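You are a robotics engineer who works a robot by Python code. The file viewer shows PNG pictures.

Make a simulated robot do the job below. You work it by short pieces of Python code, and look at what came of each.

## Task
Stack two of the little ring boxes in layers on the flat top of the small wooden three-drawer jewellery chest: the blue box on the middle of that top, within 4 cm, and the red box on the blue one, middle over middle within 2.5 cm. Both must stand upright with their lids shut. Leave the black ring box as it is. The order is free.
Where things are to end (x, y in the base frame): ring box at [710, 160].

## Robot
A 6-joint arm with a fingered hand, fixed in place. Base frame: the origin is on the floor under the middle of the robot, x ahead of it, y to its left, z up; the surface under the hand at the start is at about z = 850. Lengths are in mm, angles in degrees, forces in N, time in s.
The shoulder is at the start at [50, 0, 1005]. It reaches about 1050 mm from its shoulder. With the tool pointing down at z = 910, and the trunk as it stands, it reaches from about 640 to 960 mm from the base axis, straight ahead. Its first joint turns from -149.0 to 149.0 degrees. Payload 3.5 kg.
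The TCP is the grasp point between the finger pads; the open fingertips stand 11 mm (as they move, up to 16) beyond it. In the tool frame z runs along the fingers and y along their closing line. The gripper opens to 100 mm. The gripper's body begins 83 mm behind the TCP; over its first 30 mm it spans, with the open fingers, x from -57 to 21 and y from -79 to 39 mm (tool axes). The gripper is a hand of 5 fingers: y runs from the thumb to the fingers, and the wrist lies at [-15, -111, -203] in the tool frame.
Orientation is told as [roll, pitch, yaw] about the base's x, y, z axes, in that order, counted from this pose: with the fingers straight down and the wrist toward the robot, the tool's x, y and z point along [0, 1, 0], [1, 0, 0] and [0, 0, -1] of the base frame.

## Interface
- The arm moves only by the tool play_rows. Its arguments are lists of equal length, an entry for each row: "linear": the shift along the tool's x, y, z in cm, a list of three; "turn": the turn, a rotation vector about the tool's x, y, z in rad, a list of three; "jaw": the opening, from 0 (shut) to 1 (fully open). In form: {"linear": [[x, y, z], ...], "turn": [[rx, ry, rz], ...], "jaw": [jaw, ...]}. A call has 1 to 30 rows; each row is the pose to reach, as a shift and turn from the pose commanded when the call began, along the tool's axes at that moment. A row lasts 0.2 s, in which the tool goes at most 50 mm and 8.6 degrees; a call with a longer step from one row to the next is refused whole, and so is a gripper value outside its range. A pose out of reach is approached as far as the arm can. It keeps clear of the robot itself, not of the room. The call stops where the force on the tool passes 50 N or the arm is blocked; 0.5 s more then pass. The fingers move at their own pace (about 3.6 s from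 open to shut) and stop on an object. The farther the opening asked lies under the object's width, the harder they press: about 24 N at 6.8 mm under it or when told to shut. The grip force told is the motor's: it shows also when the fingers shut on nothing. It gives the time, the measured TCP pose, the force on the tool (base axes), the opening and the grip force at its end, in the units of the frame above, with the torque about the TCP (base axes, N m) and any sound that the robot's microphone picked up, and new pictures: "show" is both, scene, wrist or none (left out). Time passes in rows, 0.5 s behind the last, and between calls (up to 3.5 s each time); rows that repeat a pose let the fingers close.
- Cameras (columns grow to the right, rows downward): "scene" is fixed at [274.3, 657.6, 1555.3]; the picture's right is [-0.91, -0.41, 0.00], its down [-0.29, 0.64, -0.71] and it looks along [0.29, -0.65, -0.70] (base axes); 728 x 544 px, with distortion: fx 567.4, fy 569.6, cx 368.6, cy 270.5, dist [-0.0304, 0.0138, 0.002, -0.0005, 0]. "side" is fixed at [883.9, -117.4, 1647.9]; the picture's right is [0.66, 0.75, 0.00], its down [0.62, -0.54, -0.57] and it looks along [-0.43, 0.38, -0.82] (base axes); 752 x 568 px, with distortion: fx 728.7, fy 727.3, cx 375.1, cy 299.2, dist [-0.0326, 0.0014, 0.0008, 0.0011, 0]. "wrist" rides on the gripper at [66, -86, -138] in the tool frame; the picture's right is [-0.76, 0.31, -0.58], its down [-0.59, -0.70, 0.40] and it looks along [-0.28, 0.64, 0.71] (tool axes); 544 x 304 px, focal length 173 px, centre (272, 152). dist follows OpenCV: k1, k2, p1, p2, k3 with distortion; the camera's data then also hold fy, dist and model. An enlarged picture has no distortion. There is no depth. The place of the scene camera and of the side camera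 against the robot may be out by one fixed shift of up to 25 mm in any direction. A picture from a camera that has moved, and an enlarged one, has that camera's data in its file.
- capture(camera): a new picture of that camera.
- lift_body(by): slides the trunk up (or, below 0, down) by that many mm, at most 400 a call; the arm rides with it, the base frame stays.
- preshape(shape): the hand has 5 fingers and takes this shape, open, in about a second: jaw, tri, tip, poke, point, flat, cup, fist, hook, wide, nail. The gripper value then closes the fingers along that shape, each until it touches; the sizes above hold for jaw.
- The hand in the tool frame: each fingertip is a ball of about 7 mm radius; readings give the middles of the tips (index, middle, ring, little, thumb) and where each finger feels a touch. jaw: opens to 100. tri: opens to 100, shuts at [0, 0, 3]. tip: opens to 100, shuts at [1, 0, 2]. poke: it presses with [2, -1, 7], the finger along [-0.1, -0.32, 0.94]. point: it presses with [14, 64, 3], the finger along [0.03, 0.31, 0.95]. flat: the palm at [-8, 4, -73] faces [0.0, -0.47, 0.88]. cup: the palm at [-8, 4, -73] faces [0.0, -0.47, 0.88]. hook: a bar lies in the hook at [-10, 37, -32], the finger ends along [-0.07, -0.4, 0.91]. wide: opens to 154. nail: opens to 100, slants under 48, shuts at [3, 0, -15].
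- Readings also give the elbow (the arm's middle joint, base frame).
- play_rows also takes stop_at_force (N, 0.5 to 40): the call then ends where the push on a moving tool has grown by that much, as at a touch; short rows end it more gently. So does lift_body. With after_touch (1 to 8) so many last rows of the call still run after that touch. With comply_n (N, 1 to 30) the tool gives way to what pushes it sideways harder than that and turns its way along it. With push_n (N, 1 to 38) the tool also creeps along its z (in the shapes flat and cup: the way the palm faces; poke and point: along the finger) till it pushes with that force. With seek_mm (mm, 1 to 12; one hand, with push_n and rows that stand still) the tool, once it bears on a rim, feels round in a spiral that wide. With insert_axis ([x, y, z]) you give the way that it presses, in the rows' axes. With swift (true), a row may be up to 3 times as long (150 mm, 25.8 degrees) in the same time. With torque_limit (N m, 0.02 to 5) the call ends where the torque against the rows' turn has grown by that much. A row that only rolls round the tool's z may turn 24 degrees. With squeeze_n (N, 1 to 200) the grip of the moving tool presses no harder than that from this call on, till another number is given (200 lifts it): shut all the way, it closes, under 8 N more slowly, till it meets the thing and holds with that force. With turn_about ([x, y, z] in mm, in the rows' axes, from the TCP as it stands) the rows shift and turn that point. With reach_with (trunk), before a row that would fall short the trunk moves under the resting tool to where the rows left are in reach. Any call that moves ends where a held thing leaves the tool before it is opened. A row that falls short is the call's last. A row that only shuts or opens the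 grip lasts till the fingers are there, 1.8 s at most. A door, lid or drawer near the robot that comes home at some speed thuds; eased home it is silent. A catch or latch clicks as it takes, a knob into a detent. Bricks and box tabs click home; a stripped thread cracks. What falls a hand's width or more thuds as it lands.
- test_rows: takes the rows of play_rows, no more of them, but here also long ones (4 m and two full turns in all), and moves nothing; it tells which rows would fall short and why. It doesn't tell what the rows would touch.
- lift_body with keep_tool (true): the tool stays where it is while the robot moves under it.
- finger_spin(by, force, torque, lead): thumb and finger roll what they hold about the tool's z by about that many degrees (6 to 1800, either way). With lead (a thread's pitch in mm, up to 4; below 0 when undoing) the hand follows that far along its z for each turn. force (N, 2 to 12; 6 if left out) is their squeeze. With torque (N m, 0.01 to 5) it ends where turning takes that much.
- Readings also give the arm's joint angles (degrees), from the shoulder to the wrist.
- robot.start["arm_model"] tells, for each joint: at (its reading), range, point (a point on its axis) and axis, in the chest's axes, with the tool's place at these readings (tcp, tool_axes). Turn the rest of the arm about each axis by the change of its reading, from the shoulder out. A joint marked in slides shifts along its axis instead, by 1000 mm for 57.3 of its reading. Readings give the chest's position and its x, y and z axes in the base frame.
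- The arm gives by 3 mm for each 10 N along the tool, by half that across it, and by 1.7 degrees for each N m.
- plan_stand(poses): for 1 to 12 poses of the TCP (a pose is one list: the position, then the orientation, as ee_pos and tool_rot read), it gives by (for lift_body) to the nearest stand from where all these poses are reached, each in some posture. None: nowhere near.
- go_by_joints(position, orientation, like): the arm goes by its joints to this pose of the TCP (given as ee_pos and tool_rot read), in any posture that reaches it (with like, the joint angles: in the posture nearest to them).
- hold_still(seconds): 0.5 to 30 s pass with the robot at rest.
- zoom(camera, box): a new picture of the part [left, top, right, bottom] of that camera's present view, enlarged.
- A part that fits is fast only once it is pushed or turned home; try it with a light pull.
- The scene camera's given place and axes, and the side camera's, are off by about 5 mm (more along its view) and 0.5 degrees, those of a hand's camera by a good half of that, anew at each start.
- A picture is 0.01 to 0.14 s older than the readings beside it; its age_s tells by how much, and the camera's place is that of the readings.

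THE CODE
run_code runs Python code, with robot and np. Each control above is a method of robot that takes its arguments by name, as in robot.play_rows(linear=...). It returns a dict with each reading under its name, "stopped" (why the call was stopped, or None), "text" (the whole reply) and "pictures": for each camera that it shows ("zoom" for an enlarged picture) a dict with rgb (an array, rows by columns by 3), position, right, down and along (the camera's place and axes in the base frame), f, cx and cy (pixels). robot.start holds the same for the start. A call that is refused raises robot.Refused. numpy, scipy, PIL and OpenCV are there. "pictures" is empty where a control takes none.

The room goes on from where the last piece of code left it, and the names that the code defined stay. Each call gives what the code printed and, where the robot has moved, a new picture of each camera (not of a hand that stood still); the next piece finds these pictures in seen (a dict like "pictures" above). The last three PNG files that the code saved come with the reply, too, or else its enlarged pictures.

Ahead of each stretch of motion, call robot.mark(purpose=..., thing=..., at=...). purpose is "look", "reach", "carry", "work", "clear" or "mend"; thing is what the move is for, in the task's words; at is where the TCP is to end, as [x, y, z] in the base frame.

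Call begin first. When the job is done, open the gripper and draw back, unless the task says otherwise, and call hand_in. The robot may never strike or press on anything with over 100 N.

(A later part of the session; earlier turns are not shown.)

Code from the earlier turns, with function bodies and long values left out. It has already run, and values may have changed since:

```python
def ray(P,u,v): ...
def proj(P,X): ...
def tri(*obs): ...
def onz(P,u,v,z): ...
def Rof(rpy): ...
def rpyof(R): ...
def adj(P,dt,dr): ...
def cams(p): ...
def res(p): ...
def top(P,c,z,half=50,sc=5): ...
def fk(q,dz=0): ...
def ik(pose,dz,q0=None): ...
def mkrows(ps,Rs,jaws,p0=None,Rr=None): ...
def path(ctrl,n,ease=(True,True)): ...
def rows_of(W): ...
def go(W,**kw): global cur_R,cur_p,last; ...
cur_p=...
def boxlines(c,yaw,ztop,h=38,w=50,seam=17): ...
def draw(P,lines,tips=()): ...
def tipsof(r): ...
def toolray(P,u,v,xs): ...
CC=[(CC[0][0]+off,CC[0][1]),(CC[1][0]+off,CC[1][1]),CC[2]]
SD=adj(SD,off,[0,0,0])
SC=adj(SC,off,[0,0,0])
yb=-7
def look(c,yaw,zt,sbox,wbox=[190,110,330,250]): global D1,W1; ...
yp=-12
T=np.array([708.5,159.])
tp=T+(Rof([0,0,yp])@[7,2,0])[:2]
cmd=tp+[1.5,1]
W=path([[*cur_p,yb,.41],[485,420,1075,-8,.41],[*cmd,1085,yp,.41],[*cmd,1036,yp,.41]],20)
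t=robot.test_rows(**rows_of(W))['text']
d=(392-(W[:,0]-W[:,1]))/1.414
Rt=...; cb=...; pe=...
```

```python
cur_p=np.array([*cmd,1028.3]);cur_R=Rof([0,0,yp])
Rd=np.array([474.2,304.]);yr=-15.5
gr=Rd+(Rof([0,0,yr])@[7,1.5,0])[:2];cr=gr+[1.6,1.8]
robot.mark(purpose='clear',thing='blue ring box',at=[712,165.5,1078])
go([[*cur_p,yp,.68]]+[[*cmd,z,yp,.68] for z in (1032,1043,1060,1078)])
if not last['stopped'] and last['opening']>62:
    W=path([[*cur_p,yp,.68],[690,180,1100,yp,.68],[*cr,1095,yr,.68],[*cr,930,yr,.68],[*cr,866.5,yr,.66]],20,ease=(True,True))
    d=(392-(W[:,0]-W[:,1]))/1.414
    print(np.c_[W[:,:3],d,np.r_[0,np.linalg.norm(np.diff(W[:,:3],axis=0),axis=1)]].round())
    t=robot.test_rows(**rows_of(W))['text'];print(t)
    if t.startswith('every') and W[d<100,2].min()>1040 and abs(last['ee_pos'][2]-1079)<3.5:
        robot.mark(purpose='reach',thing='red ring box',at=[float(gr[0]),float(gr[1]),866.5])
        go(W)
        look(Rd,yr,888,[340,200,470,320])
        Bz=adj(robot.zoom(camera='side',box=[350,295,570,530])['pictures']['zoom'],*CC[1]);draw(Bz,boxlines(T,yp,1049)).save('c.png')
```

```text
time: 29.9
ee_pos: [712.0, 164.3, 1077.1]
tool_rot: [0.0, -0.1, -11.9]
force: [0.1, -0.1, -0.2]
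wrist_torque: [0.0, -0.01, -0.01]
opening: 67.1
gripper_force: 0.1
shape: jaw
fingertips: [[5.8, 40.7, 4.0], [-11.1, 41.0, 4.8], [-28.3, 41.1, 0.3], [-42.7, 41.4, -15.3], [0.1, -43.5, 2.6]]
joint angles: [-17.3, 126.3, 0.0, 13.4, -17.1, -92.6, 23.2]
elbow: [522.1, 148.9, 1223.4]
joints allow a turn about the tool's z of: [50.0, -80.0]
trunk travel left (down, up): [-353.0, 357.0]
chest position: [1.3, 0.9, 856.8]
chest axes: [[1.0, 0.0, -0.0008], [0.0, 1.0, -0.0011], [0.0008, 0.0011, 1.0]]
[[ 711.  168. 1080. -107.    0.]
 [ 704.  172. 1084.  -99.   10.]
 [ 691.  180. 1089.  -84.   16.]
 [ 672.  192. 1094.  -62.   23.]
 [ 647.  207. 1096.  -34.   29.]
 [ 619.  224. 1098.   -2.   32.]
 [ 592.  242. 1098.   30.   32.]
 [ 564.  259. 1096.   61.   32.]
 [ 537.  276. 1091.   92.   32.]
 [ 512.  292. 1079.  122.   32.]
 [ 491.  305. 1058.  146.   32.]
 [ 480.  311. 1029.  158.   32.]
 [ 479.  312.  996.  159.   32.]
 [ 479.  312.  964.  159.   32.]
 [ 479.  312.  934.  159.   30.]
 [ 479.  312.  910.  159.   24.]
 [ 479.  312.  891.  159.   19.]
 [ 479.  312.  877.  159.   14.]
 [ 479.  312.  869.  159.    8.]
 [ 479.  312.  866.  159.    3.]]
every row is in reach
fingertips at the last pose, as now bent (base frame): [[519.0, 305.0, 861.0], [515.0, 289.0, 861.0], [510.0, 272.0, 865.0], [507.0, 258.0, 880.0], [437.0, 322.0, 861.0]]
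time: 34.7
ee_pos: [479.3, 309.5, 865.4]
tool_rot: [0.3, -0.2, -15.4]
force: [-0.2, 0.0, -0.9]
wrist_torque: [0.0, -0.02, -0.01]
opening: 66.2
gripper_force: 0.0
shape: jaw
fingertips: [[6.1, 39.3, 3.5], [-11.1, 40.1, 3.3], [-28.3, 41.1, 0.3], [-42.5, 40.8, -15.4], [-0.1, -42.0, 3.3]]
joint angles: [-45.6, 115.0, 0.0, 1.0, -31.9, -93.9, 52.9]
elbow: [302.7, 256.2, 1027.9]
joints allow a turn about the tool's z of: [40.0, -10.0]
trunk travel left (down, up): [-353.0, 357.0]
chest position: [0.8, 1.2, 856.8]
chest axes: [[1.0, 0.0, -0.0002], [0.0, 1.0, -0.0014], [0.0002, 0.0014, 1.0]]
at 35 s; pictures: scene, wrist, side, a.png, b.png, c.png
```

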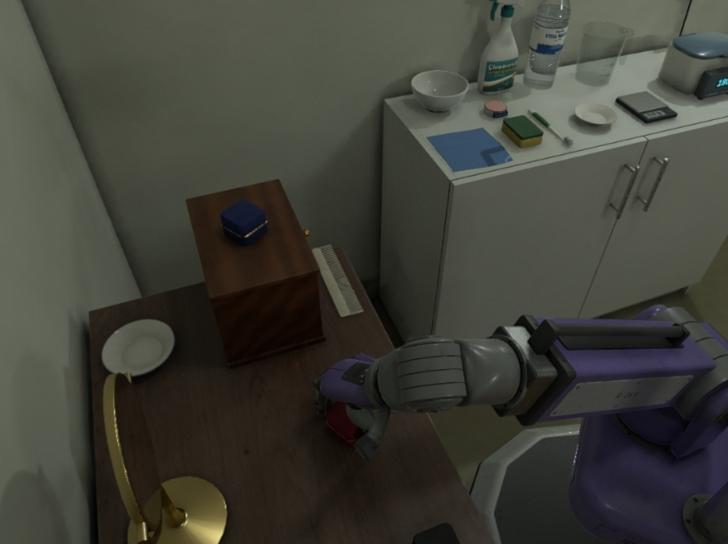

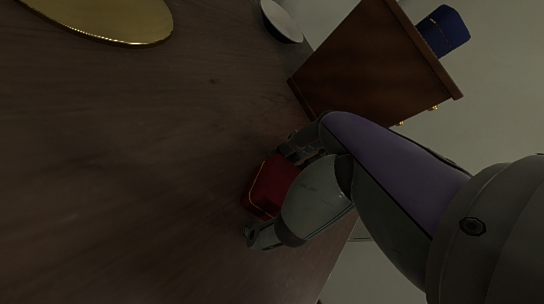

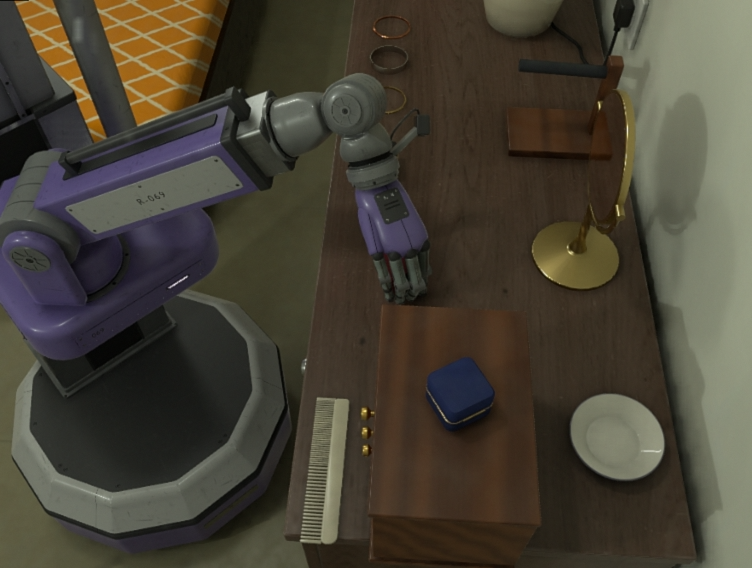

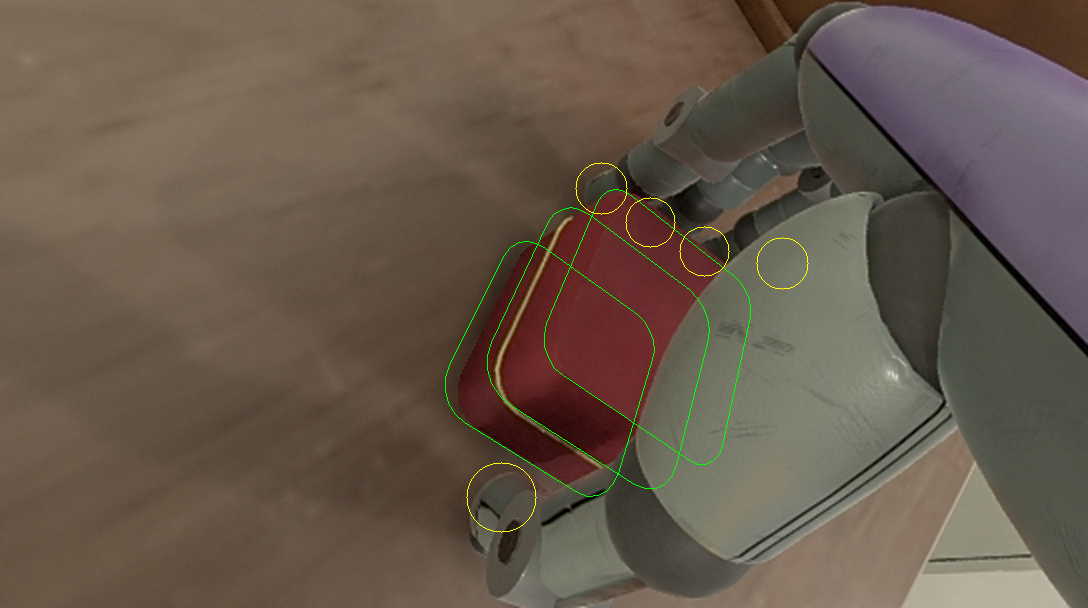

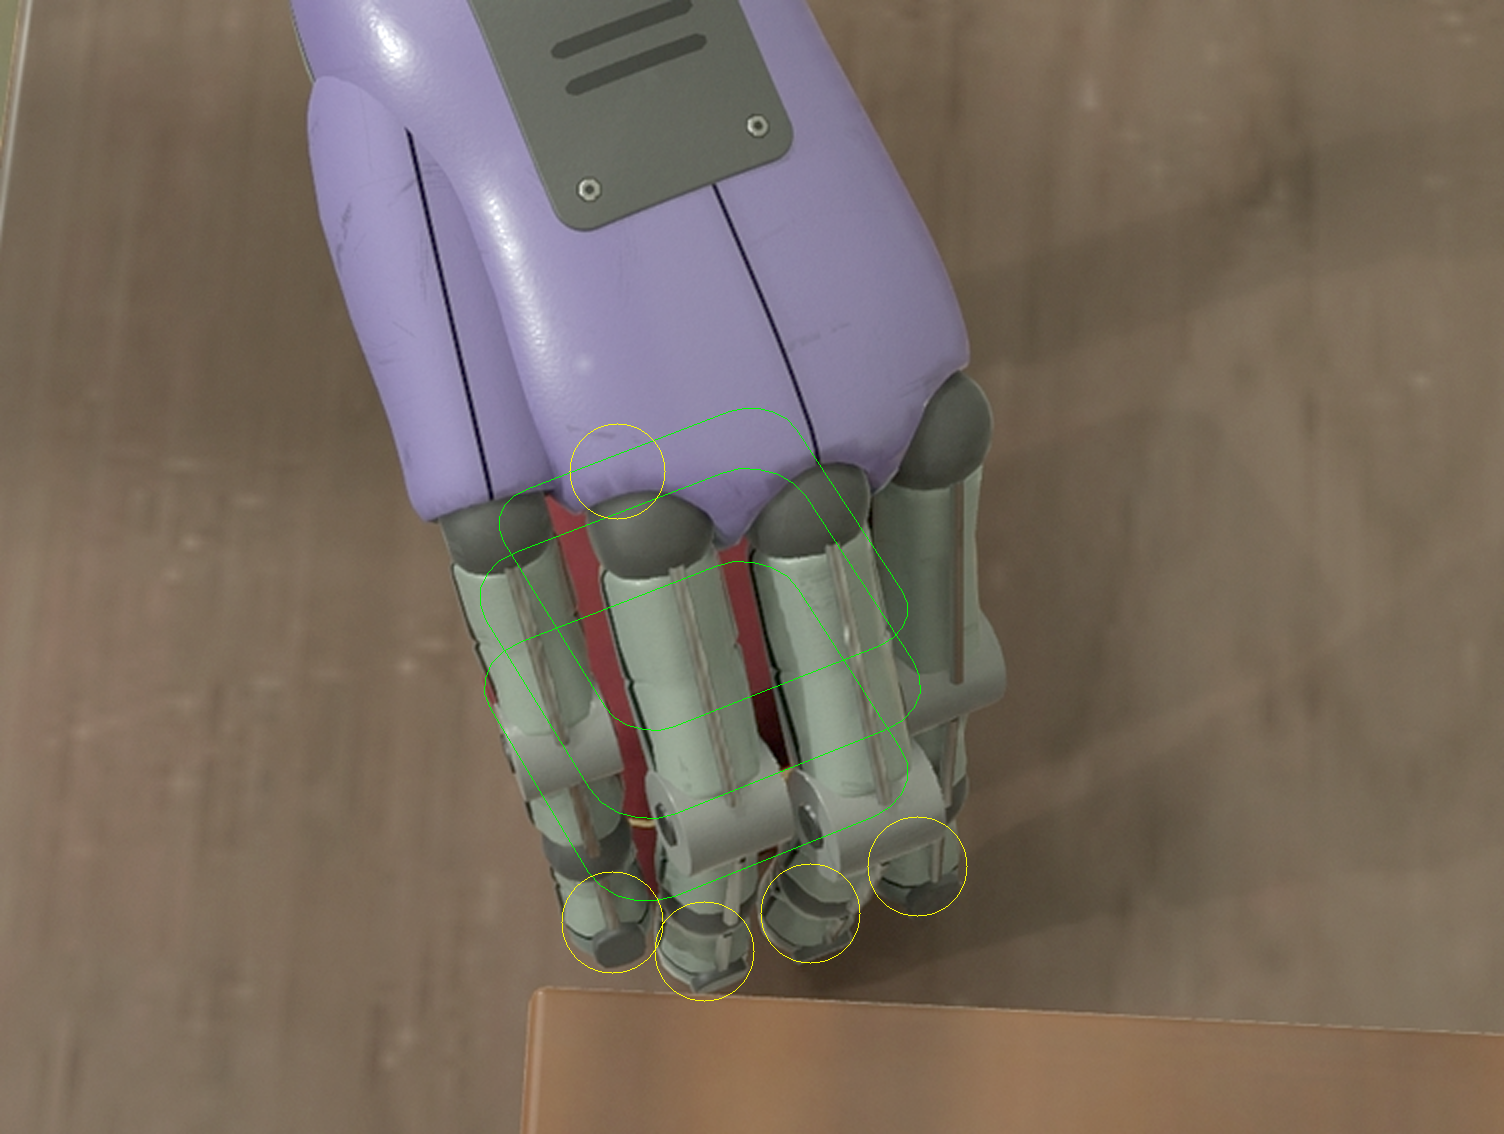

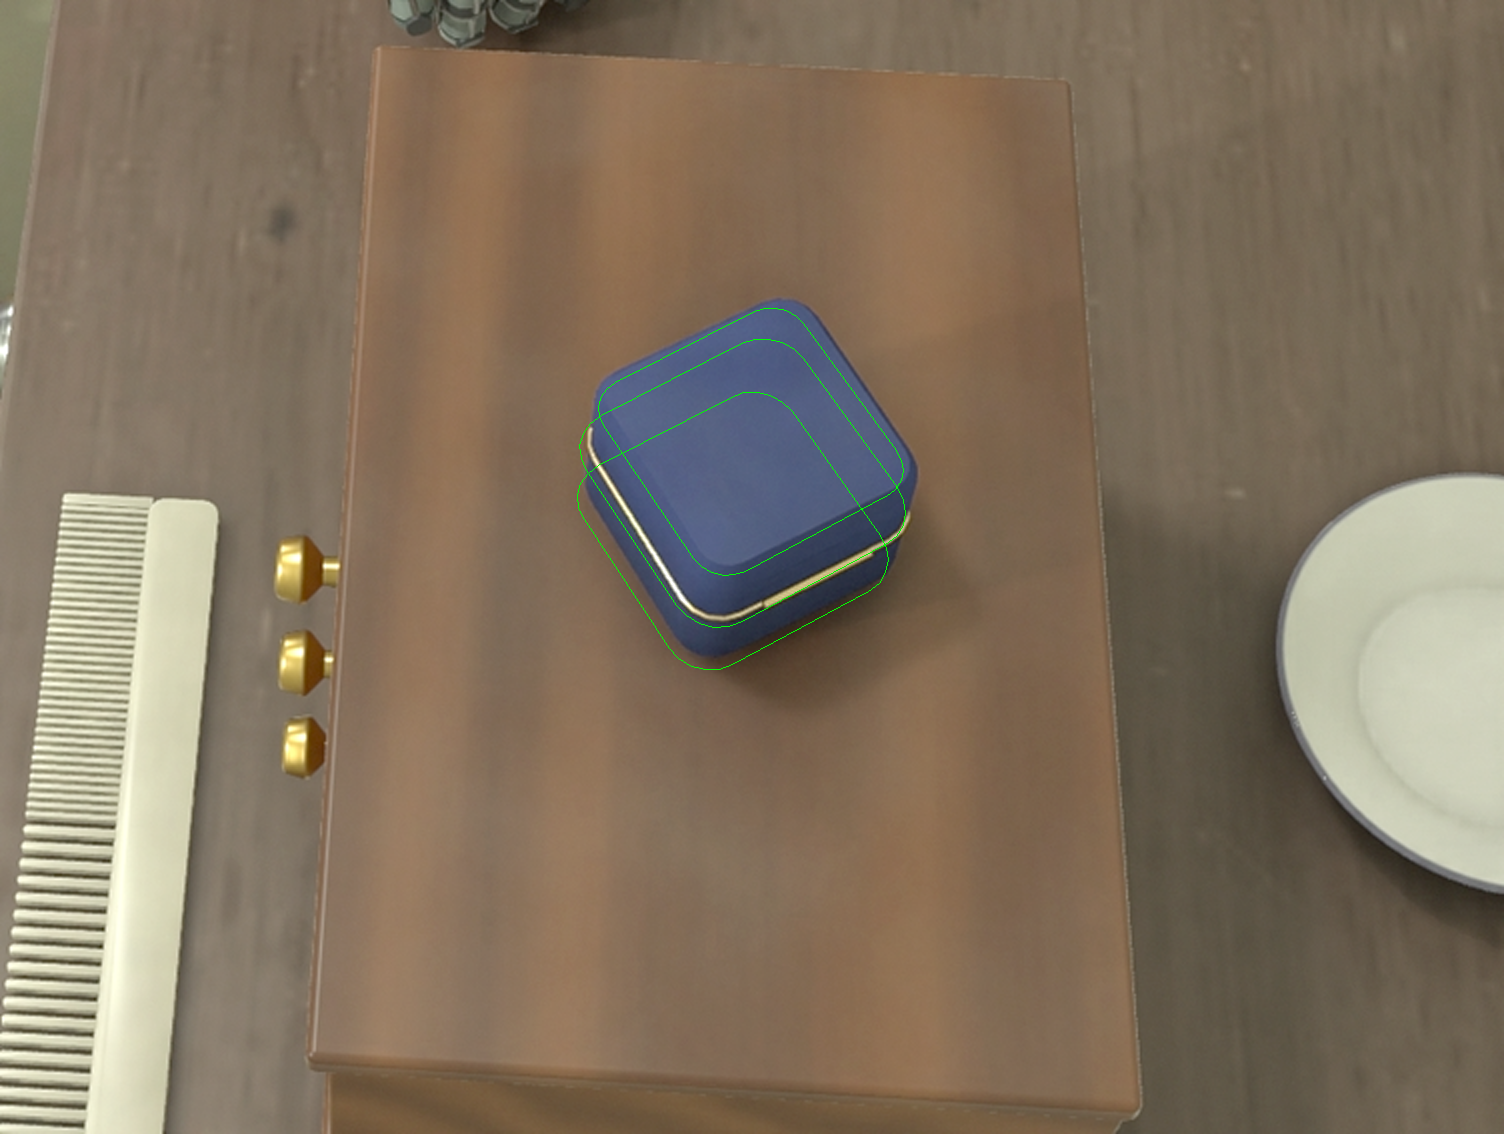

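```python
go([[*cur_p,yr,.42]]*3,squeeze_n=6)
look(Rd,yr,888,[340,200,470,320])
```

```text
time: 36.5
ee_pos: [479.4, 309.5, 865.6]
tool_rot: [0.3, -0.2, -15.4]
force: [-0.4, 0.0, 0.2]
mean force: [0.06, -0.08, 0.09]
wrist_torque: [-0.02, 0.01, 0.03]
opening: 43.8
gripper_force: 5.1
shape: jaw
fingertips: [[6.0, 27.1, 3.6], [-10.8, 28.2, 4.5], [-28.4, 27.5, 0.3], [-42.4, 22.5, -11.8], [0.6, -34.5, 2.1]]
touch: [[6.7, 22.3, 3.4], [-10.4, 21.8, 4.8], [-26.8, 20.6, 1.6], -, [-0.1, -27.9, 3.2]]
joint angles: [-45.6, 115.1, 0.0, 1.0, -31.9, -94.0, 52.8]
elbow: [301.4, 258.3, 1027.7]
joints allow a turn about the tool's z of: [40.0, -10.0]
trunk travel left (down, up): [-353.0, 357.0]
chest position: [0.8, 1.2, 856.8]
chest axes: [[1.0, 0.0, -0.0002], [0.0, 1.0, -0.0014], [0.0002, 0.0014, 1.0]]
at 36 s; pictures: scene, wrist, side, a.png, b.png
```

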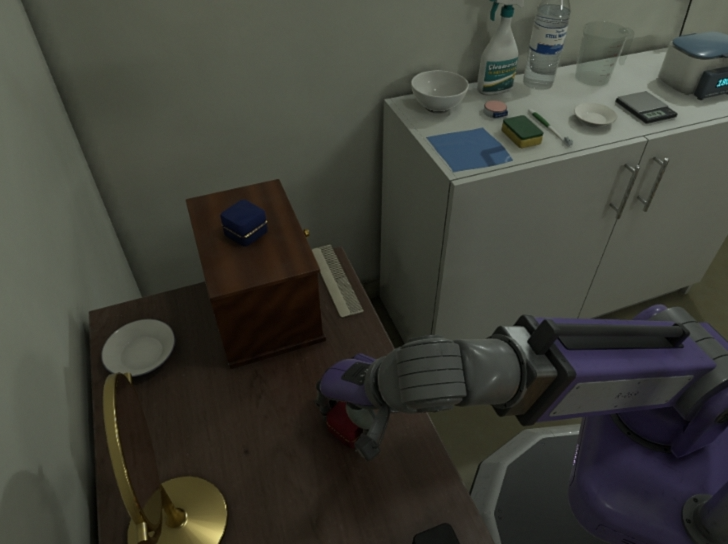

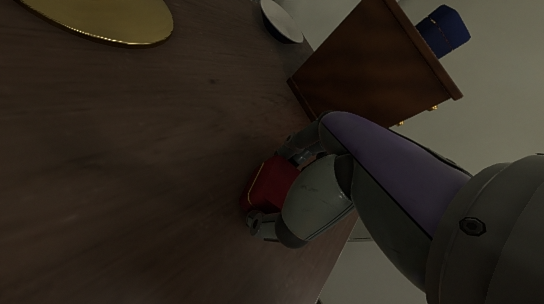

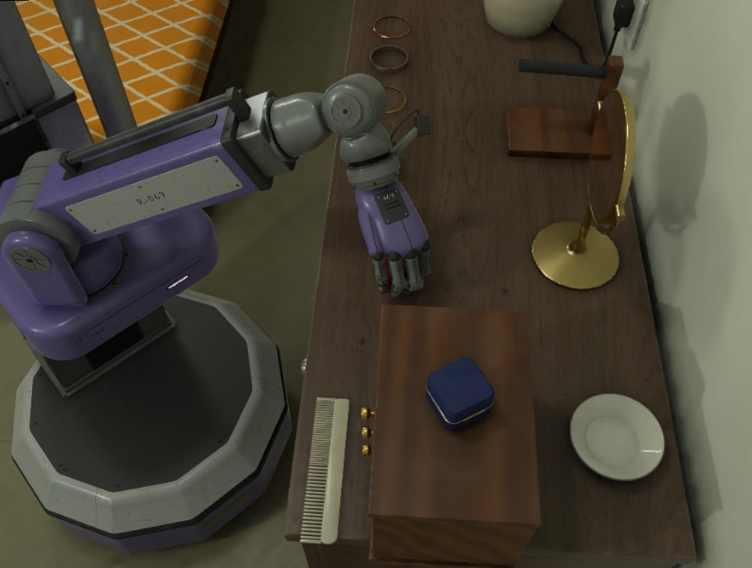

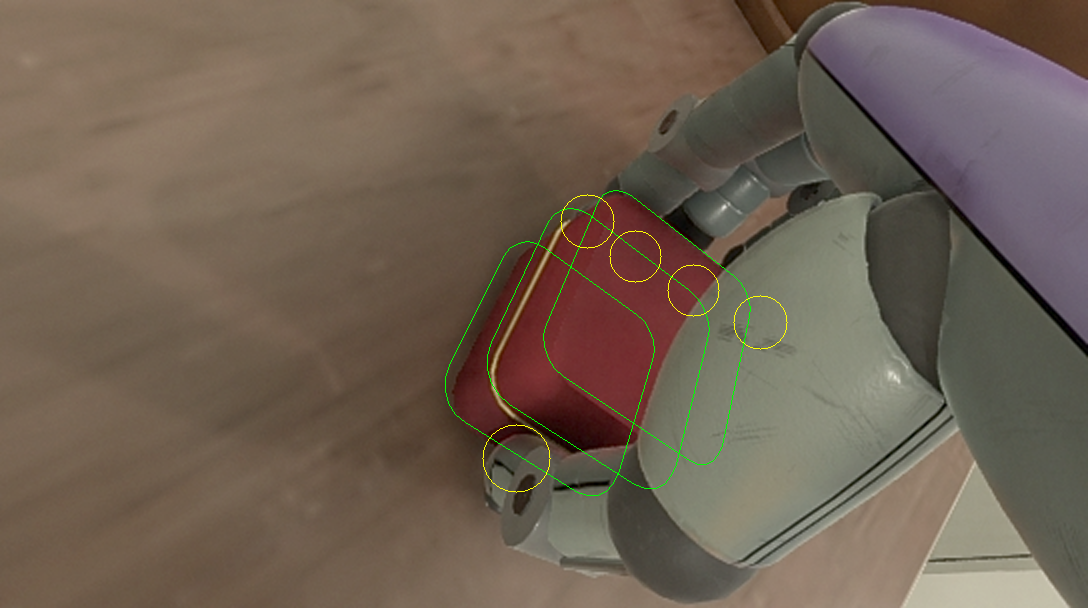

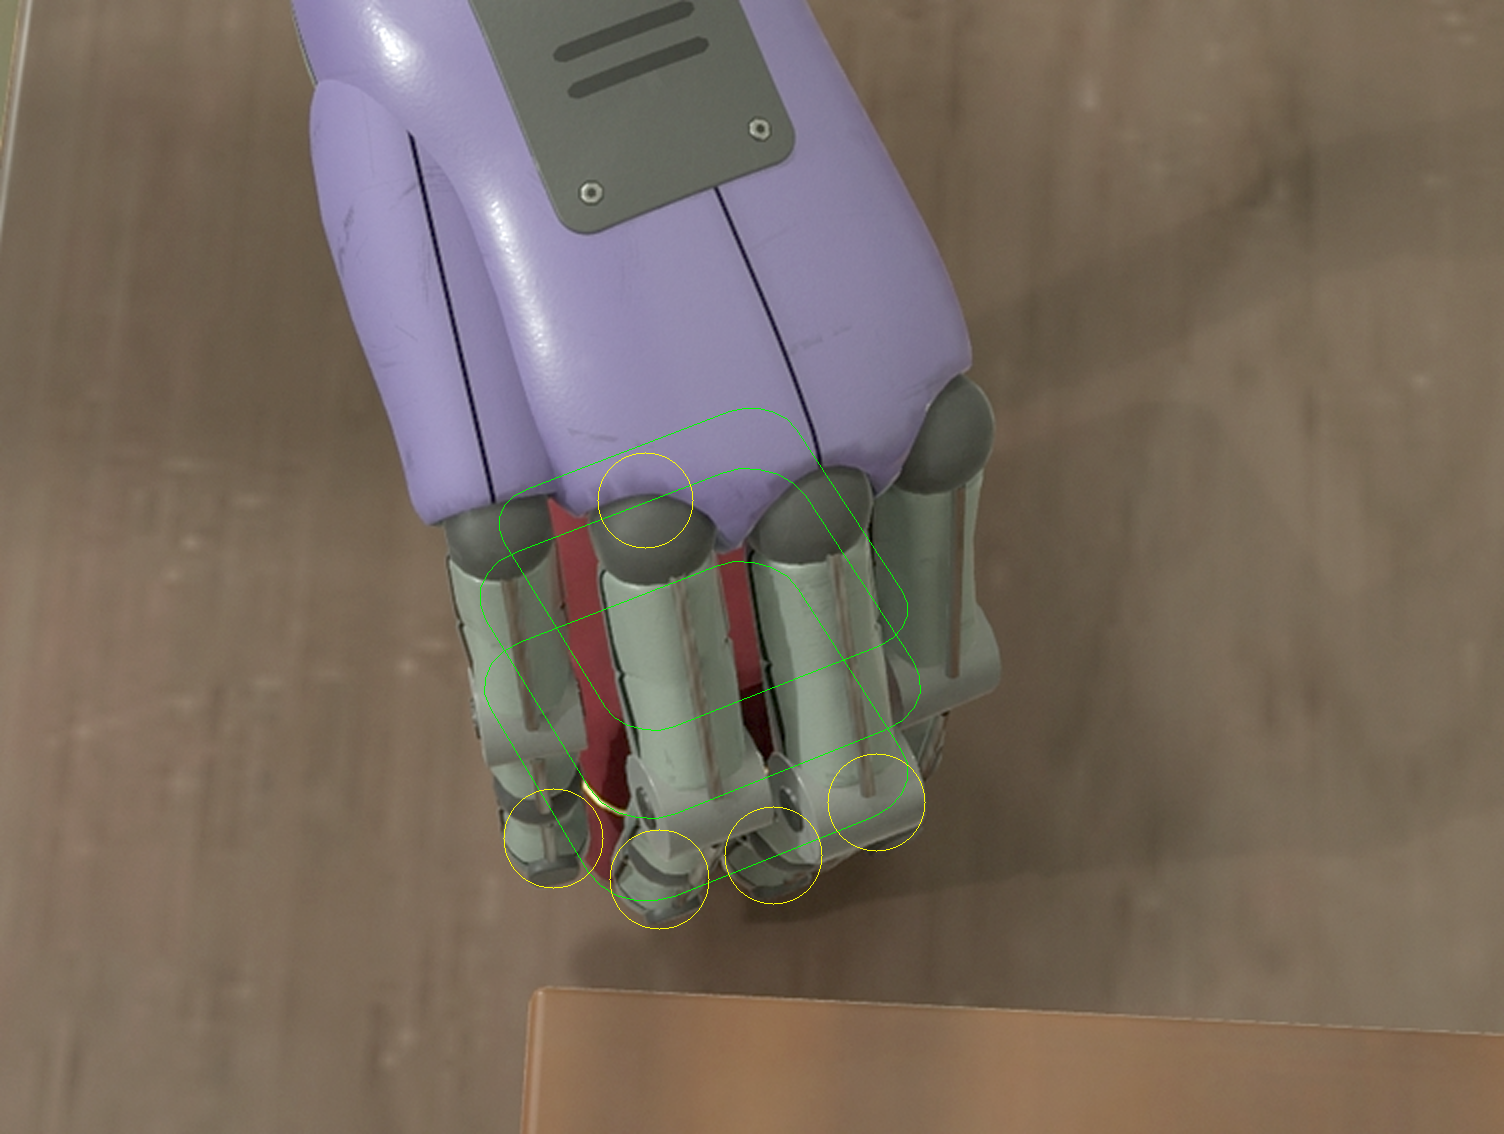

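```python
cmd2=cmd+[0.3,1.5]
W=path([[*cur_p,yr,.41],[*cur_p[:2],960,yr,.41],[490,305,1120,yr,.41],[*cmd2,1125,yp,.41],[*cmd2,1076,yp,.41]],22)
d=(392-(W[:,0]-W[:,1]))/1.414
print(np.c_[W[:,:3],d,np.r_[0,np.linalg.norm(np.diff(W[:,:3],axis=0),axis=1)]].round())
t=robot.test_rows(**rows_of(W))['text'];print(t)
if t.startswith('every') and W[d<100,2].min()>1050:
    robot.mark(purpose='carry',thing='red ring box',at=[712,166,1065])
    go(W)
    u,v=proj(SD,[*T,1070]);look(T+[-.3,1.3],yp,1049,[int(u-75),int(v-70),int(u+75),int(v+70)])
    u,v=proj(SC,[*T,1070]);C1=adj(robot.zoom(camera='scene',box=[int(u-65),int(v-50),int(u+65),int(v+60)])['pictures']['zoom'],*CC[0]);draw(C1,boxlines(T+[-.3,1.3],yp,1049)[1:2]+boxlines(T+[-.3,1.3],yp,last['ee_pos'][2]+21)[1:2]).save('c.png')
```

```text
[[ 479.  312.  869.  159.    0.]
 [ 479.  312.  878.  159.    9.]
 [ 479.  312.  892.  159.   14.]
 [ 479.  312.  912.  159.   20.]
 [ 480.  312.  938.  158.   26.]
 [ 481.  311.  970.  157.   31.]
 [ 482.  310. 1001.  155.   31.]
 [ 484.  309. 1032.  153.   31.]
 [ 489.  306. 1063.  148.   31.]
 [ 504.  297. 1089.  131.   31.]
 [ 526.  283. 1106.  105.   31.]
 [ 551.  267. 1116.   76.   31.]
 [ 578.  251. 1121.   46.   31.]
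 [ 605.  235. 1123.   16.   31.]
 [ 632.  218. 1122.  -15.   31.]
 [ 658.  202. 1120.  -45.   31.]
 [ 680.  189. 1114.  -70.   26.]
 [ 697.  178. 1106.  -89.   21.]
 [ 708.  172. 1096. -102.   17.]
 [ 713.  169. 1085. -107.   12.]
 [ 714.  168. 1078. -109.    7.]
 [ 714.  168. 1076. -109.    2.]]
every row is in reach
fingertips at the last pose, as now bent (base frame): [[740.0, 166.0, 1071.0], [737.0, 150.0, 1071.0], [733.0, 133.0, 1074.0], [725.0, 119.0, 1087.0], [679.0, 173.0, 1072.0]]
time: 41.6
ee_pos: [711.9, 167.1, 1074.4]
tool_rot: [0.2, -0.2, -11.9]
force: [0.0, 0.3, -0.5]
wrist_torque: [-0.01, -0.01, 0.03]
opening: 43.7
gripper_force: 6.1
shape: jaw
fingertips: [[6.0, 27.1, 3.6], [-10.8, 27.0, 4.0], [-28.4, 27.5, 0.3], [-42.4, 22.5, -11.8], [0.4, -32.7, 3.1]]
touch: [[6.0, 22.1, 3.9], [-10.5, 22.2, 3.9], [-28.3, 21.4, 2.1], -, [0.0, -27.8, 3.4]]
joint angles: [-17.5, 126.1, 0.0, 13.3, -17.2, -92.5, 23.5]
elbow: [519.9, 150.0, 1219.1]
joints allow a turn about the tool's z of: [50.0, -80.0]
trunk travel left (down, up): [-353.0, 357.0]
chest position: [1.3, 0.9, 856.8]
chest axes: [[1.0, 0.0, -0.0008], [0.0, 1.0, -0.0011], [0.0008, 0.0011, 1.0]]
at 42 s; pictures: scene, wrist, side, a.png, b.png, c.png
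```

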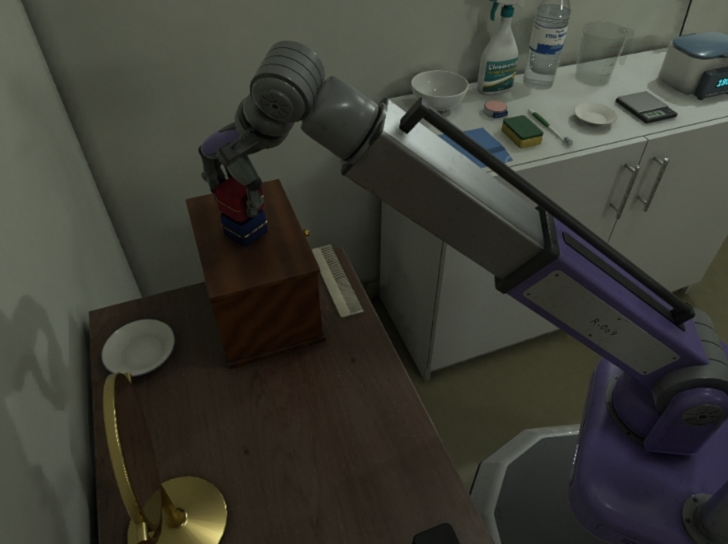

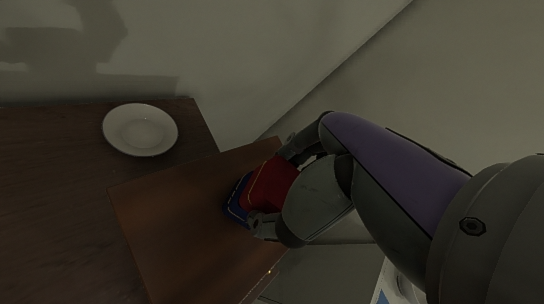

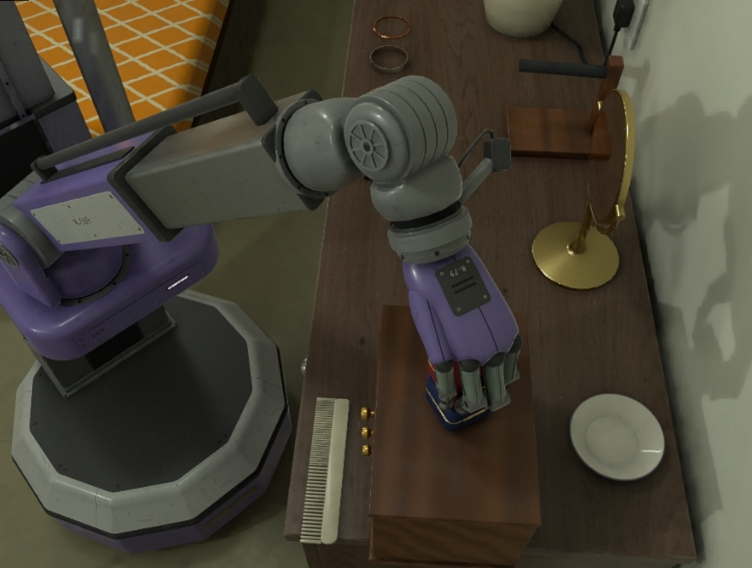

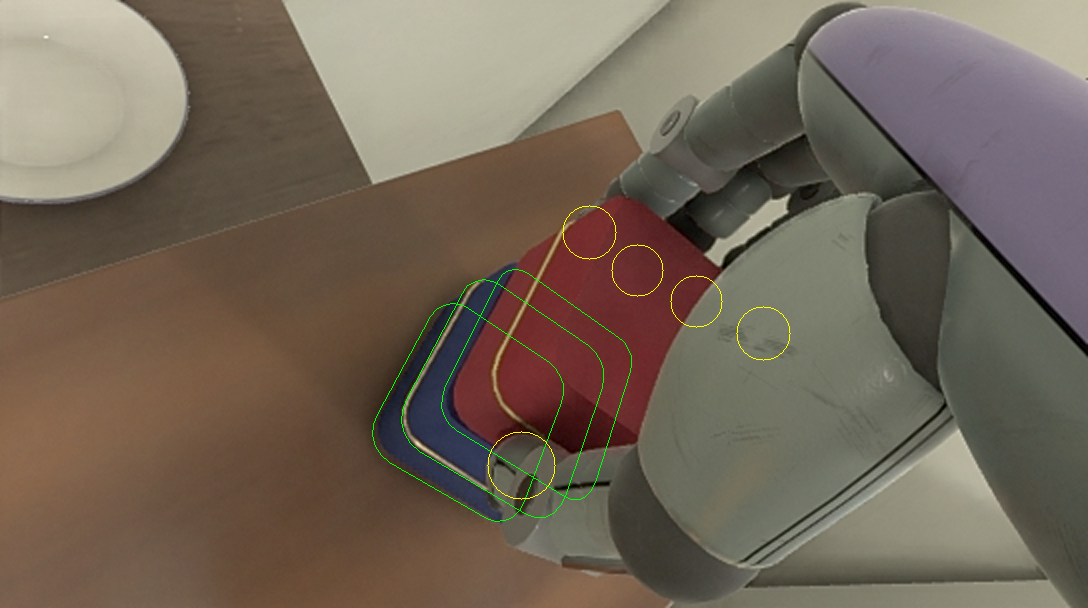

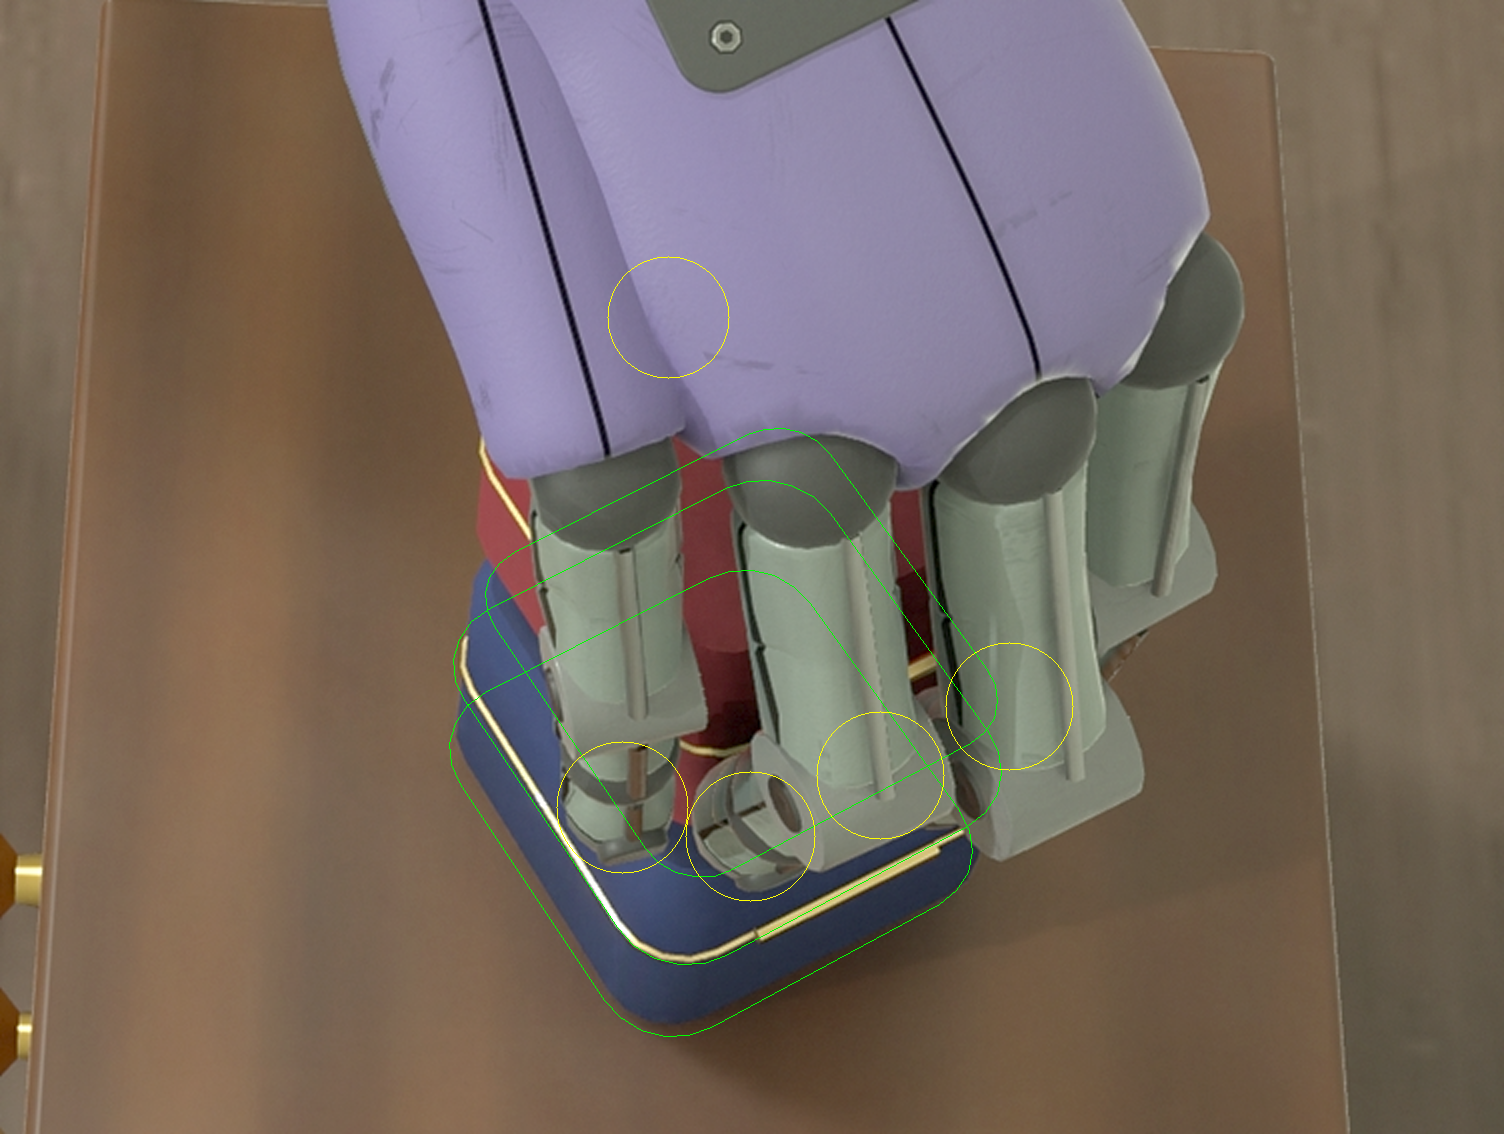

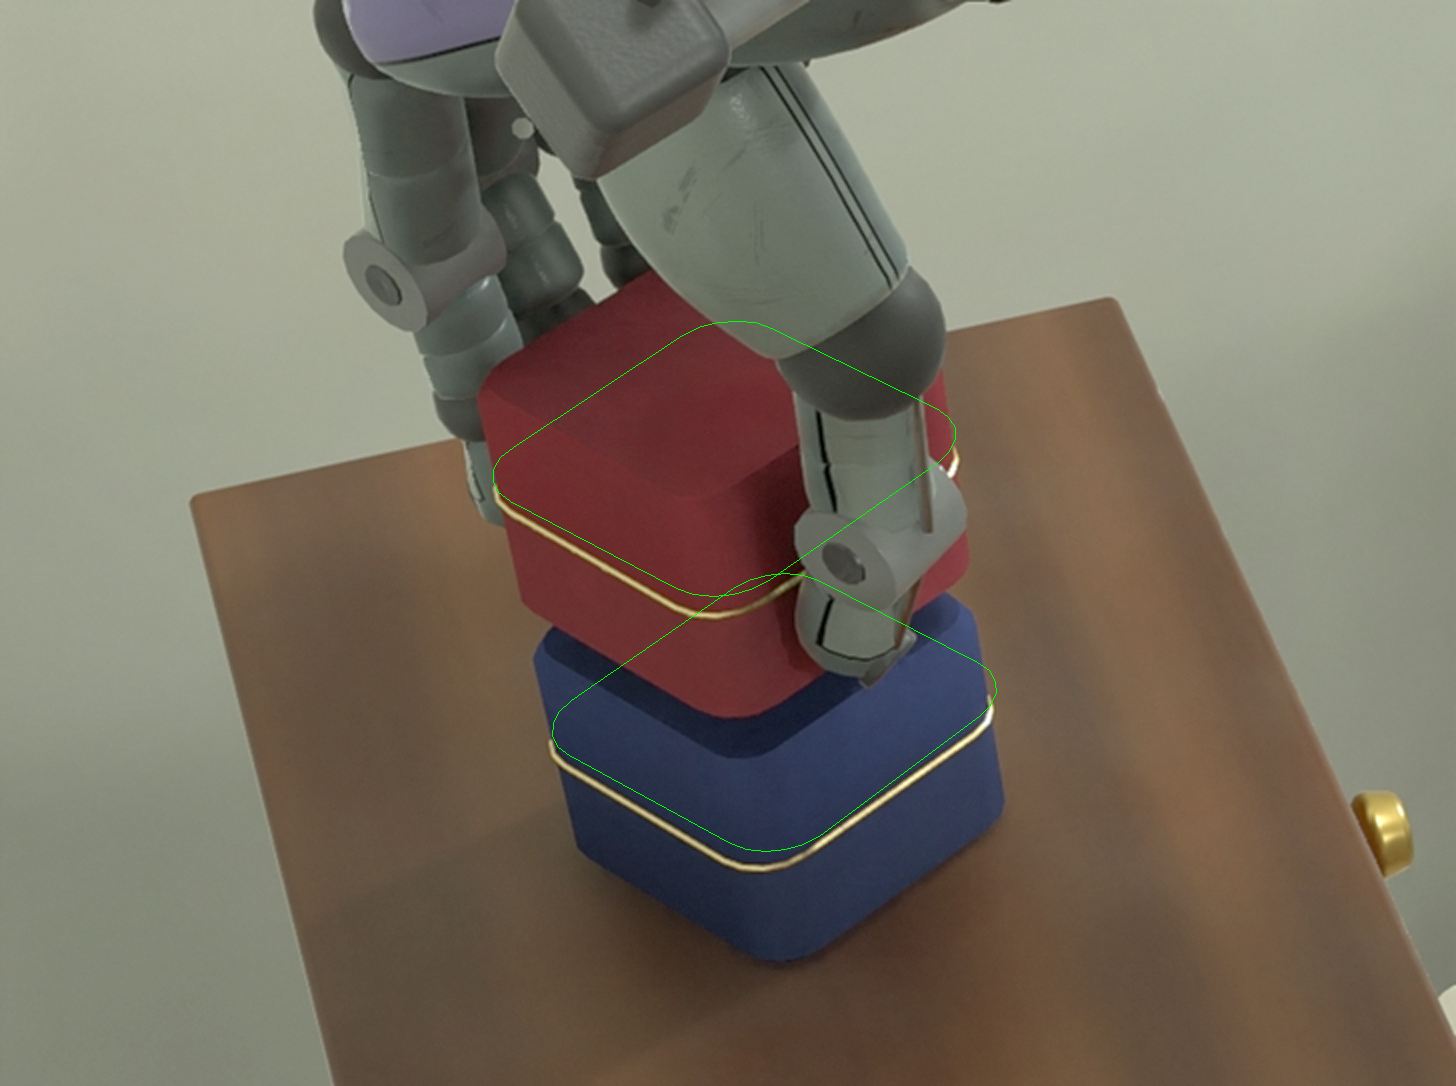

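```python
go([[*cmd2,z,yp,.41] for z in np.arange(1074.5,1059,-1.5)],stop_at_force=2)
u,v=proj(SC,[*T,1070]);robot.zoom(camera='scene',box=[int(u-65),int(v-50),int(u+65),int(v+60)]);
```

```text
time: 43.7
ee_pos: [713.2, 166.1, 1066.2]
tool_rot: [0.1, -0.1, -11.7]
force: [0.4, -0.2, 1.4]
wrist_torque: [0.02, 0.06, 0.04]
opening: 43.9
gripper_force: 6.1
shape: jaw
fingertips: [[5.4, 27.0, 4.2], [-10.8, 27.0, 4.0], [-26.7, 26.9, 1.1], [-42.4, 22.5, -11.8], [0.4, -32.7, 3.1]]
touch: [[6.2, 22.1, 3.8], [-10.0, 22.4, 3.5], [-27.3, 22.1, 0.5], -, [0.1, -27.6, 2.5]]
joint angles: [-17.5, 125.6, 0.0, 13.1, -17.0, -92.0, 23.5]
elbow: [521.2, 149.3, 1212.4]
joints allow a turn about the tool's z of: [50.0, -80.0]
trunk travel left (down, up): [-353.0, 357.0]
chest position: [1.2, 0.9, 856.8]
chest axes: [[1.0, 0.0, -0.0007], [0.0, 1.0, -0.0011], [0.0007, 0.0011, 1.0]]
stopped in row 8: the force on the tool changed by as much as was asked; the commanded pose now lies on the row's line, as far along as the tool got
at 44 s; pictures: scene, wrist, side, 089_zoom.png
```

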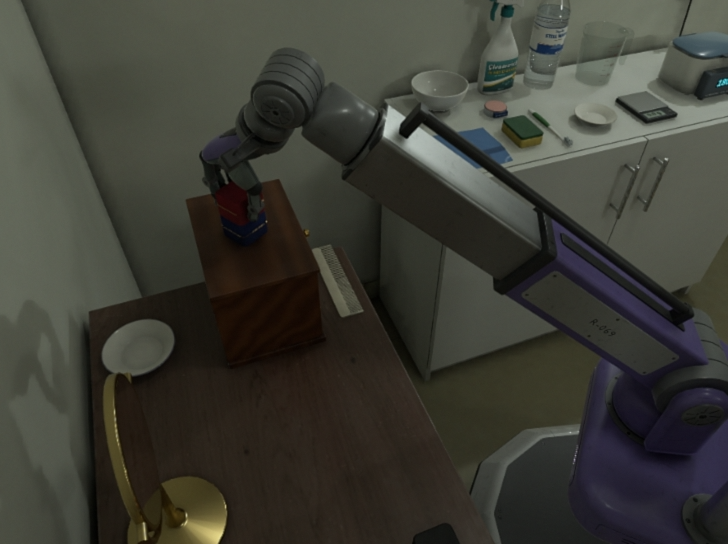

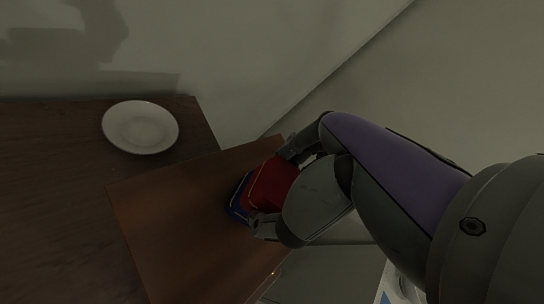

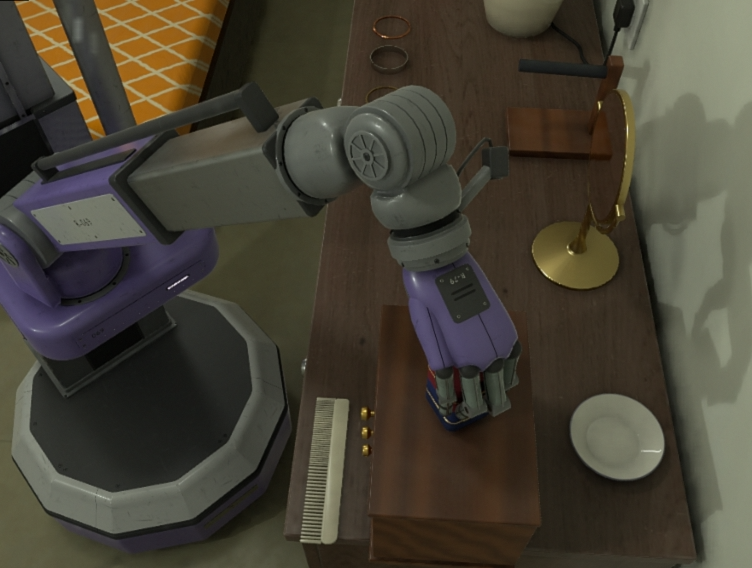

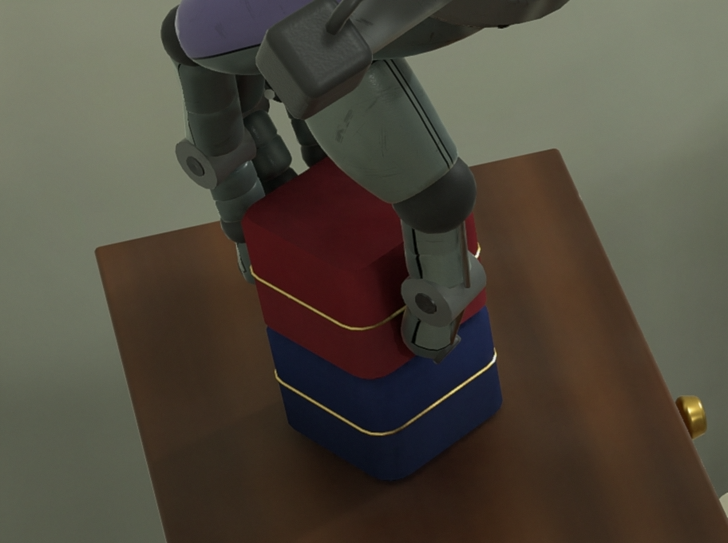

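```python
cur_p=np.array([*cmd2,1066.3]);cur_R=Rof([0,0,yp])
W=np.vstack([[*cur_p,yp,.72],path([[*cur_p,yp,.72],[*cmd2,1110,yp,.85],[*cmd2,1155,yp,1],[620,168,1165,yp,1]],11)])
print(W.round(1))
t=robot.test_rows(**rows_of(W))['text'];print(t)
if t.startswith('every'):
    robot.mark(purpose='clear',thing='red ring box',at=[620,168,1165])
    go(W)
    Bz=adj(robot.zoom(camera='side',box=[350,295,570,530])['pictures']['zoom'],*CC[1])
    C1=adj(robot.zoom(camera='scene',box=[170,160,330,305])['pictures']['zoom'],*CC[0])
    L=boxlines([710,160],yp,1049)[1:2]+boxlines([710,160],yp,1086.5)[1:2]
    draw(Bz,L).save('a.png');draw(C1,L).save('b.png')
```

```text
[[ 7.1370e+02  1.6790e+02  1.0663e+03 -1.2000e+01  7.0000e-01]
 [ 7.1370e+02  1.6790e+02  1.0702e+03 -1.2000e+01  7.0000e-01]
 [ 7.1370e+02  1.6790e+02  1.0818e+03 -1.2000e+01  8.0000e-01]
 [ 7.1370e+02  1.6790e+02  1.1011e+03 -1.2000e+01  8.0000e-01]
 [ 7.1370e+02  1.6790e+02  1.1223e+03 -1.2000e+01  9.0000e-01]
 [ 7.0880e+02  1.6790e+02  1.1421e+03 -1.2000e+01  1.0000e+00]
 [ 6.9020e+02  1.6790e+02  1.1519e+03 -1.2000e+01  1.0000e+00]
 [ 6.6960e+02  1.6800e+02  1.1575e+03 -1.2000e+01  1.0000e+00]
 [ 6.4870e+02  1.6800e+02  1.1613e+03 -1.2000e+01  1.0000e+00]
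 [ 6.3280e+02  1.6800e+02  1.1635e+03 -1.2000e+01  1.0000e+00]
 [ 6.2320e+02  1.6800e+02  1.1647e+03 -1.2000e+01  1.0000e+00]
 [ 6.2000e+02  1.6800e+02  1.1650e+03 -1.2000e+01  1.0000e+00]]
every row is in reach
fingertips at the last pose, as now bent (base frame): [[646.0, 165.0, 1160.0], [642.0, 150.0, 1160.0], [639.0, 134.0, 1163.0], [631.0, 119.0, 1176.0], [586.0, 173.0, 1161.0]]
time: 47.6
ee_pos: [619.6, 167.6, 1164.5]
tool_rot: [0.1, -0.2, -11.7]
force: [-0.5, -0.4, 1.0]
wrist_torque: [-0.02, 0.0, 0.0]
opening: 99.8
gripper_force: 0.0
shape: jaw
fingertips: [[6.3, 56.0, -0.4], [-11.0, 56.9, 4.5], [-28.1, 56.7, 1.0], [-42.7, 54.1, -22.0], [-0.2, -58.5, 3.0]]
joint angles: [-20.8, 136.3, 0.0, 12.9, -19.4, -102.9, 22.5]
elbow: [440.7, 150.2, 1295.3]
joints allow a turn about the tool's z of: [30.0, -80.0]
trunk travel left (down, up): [-353.0, 357.0]
chest position: [1.1, 0.9, 856.8]
chest axes: [[1.0, 0.0, -0.0006], [0.0, 1.0, -0.0011], [0.0006, 0.0011, 1.0]]
at 48 s; pictures: scene, wrist, side, a.png, b.png
```

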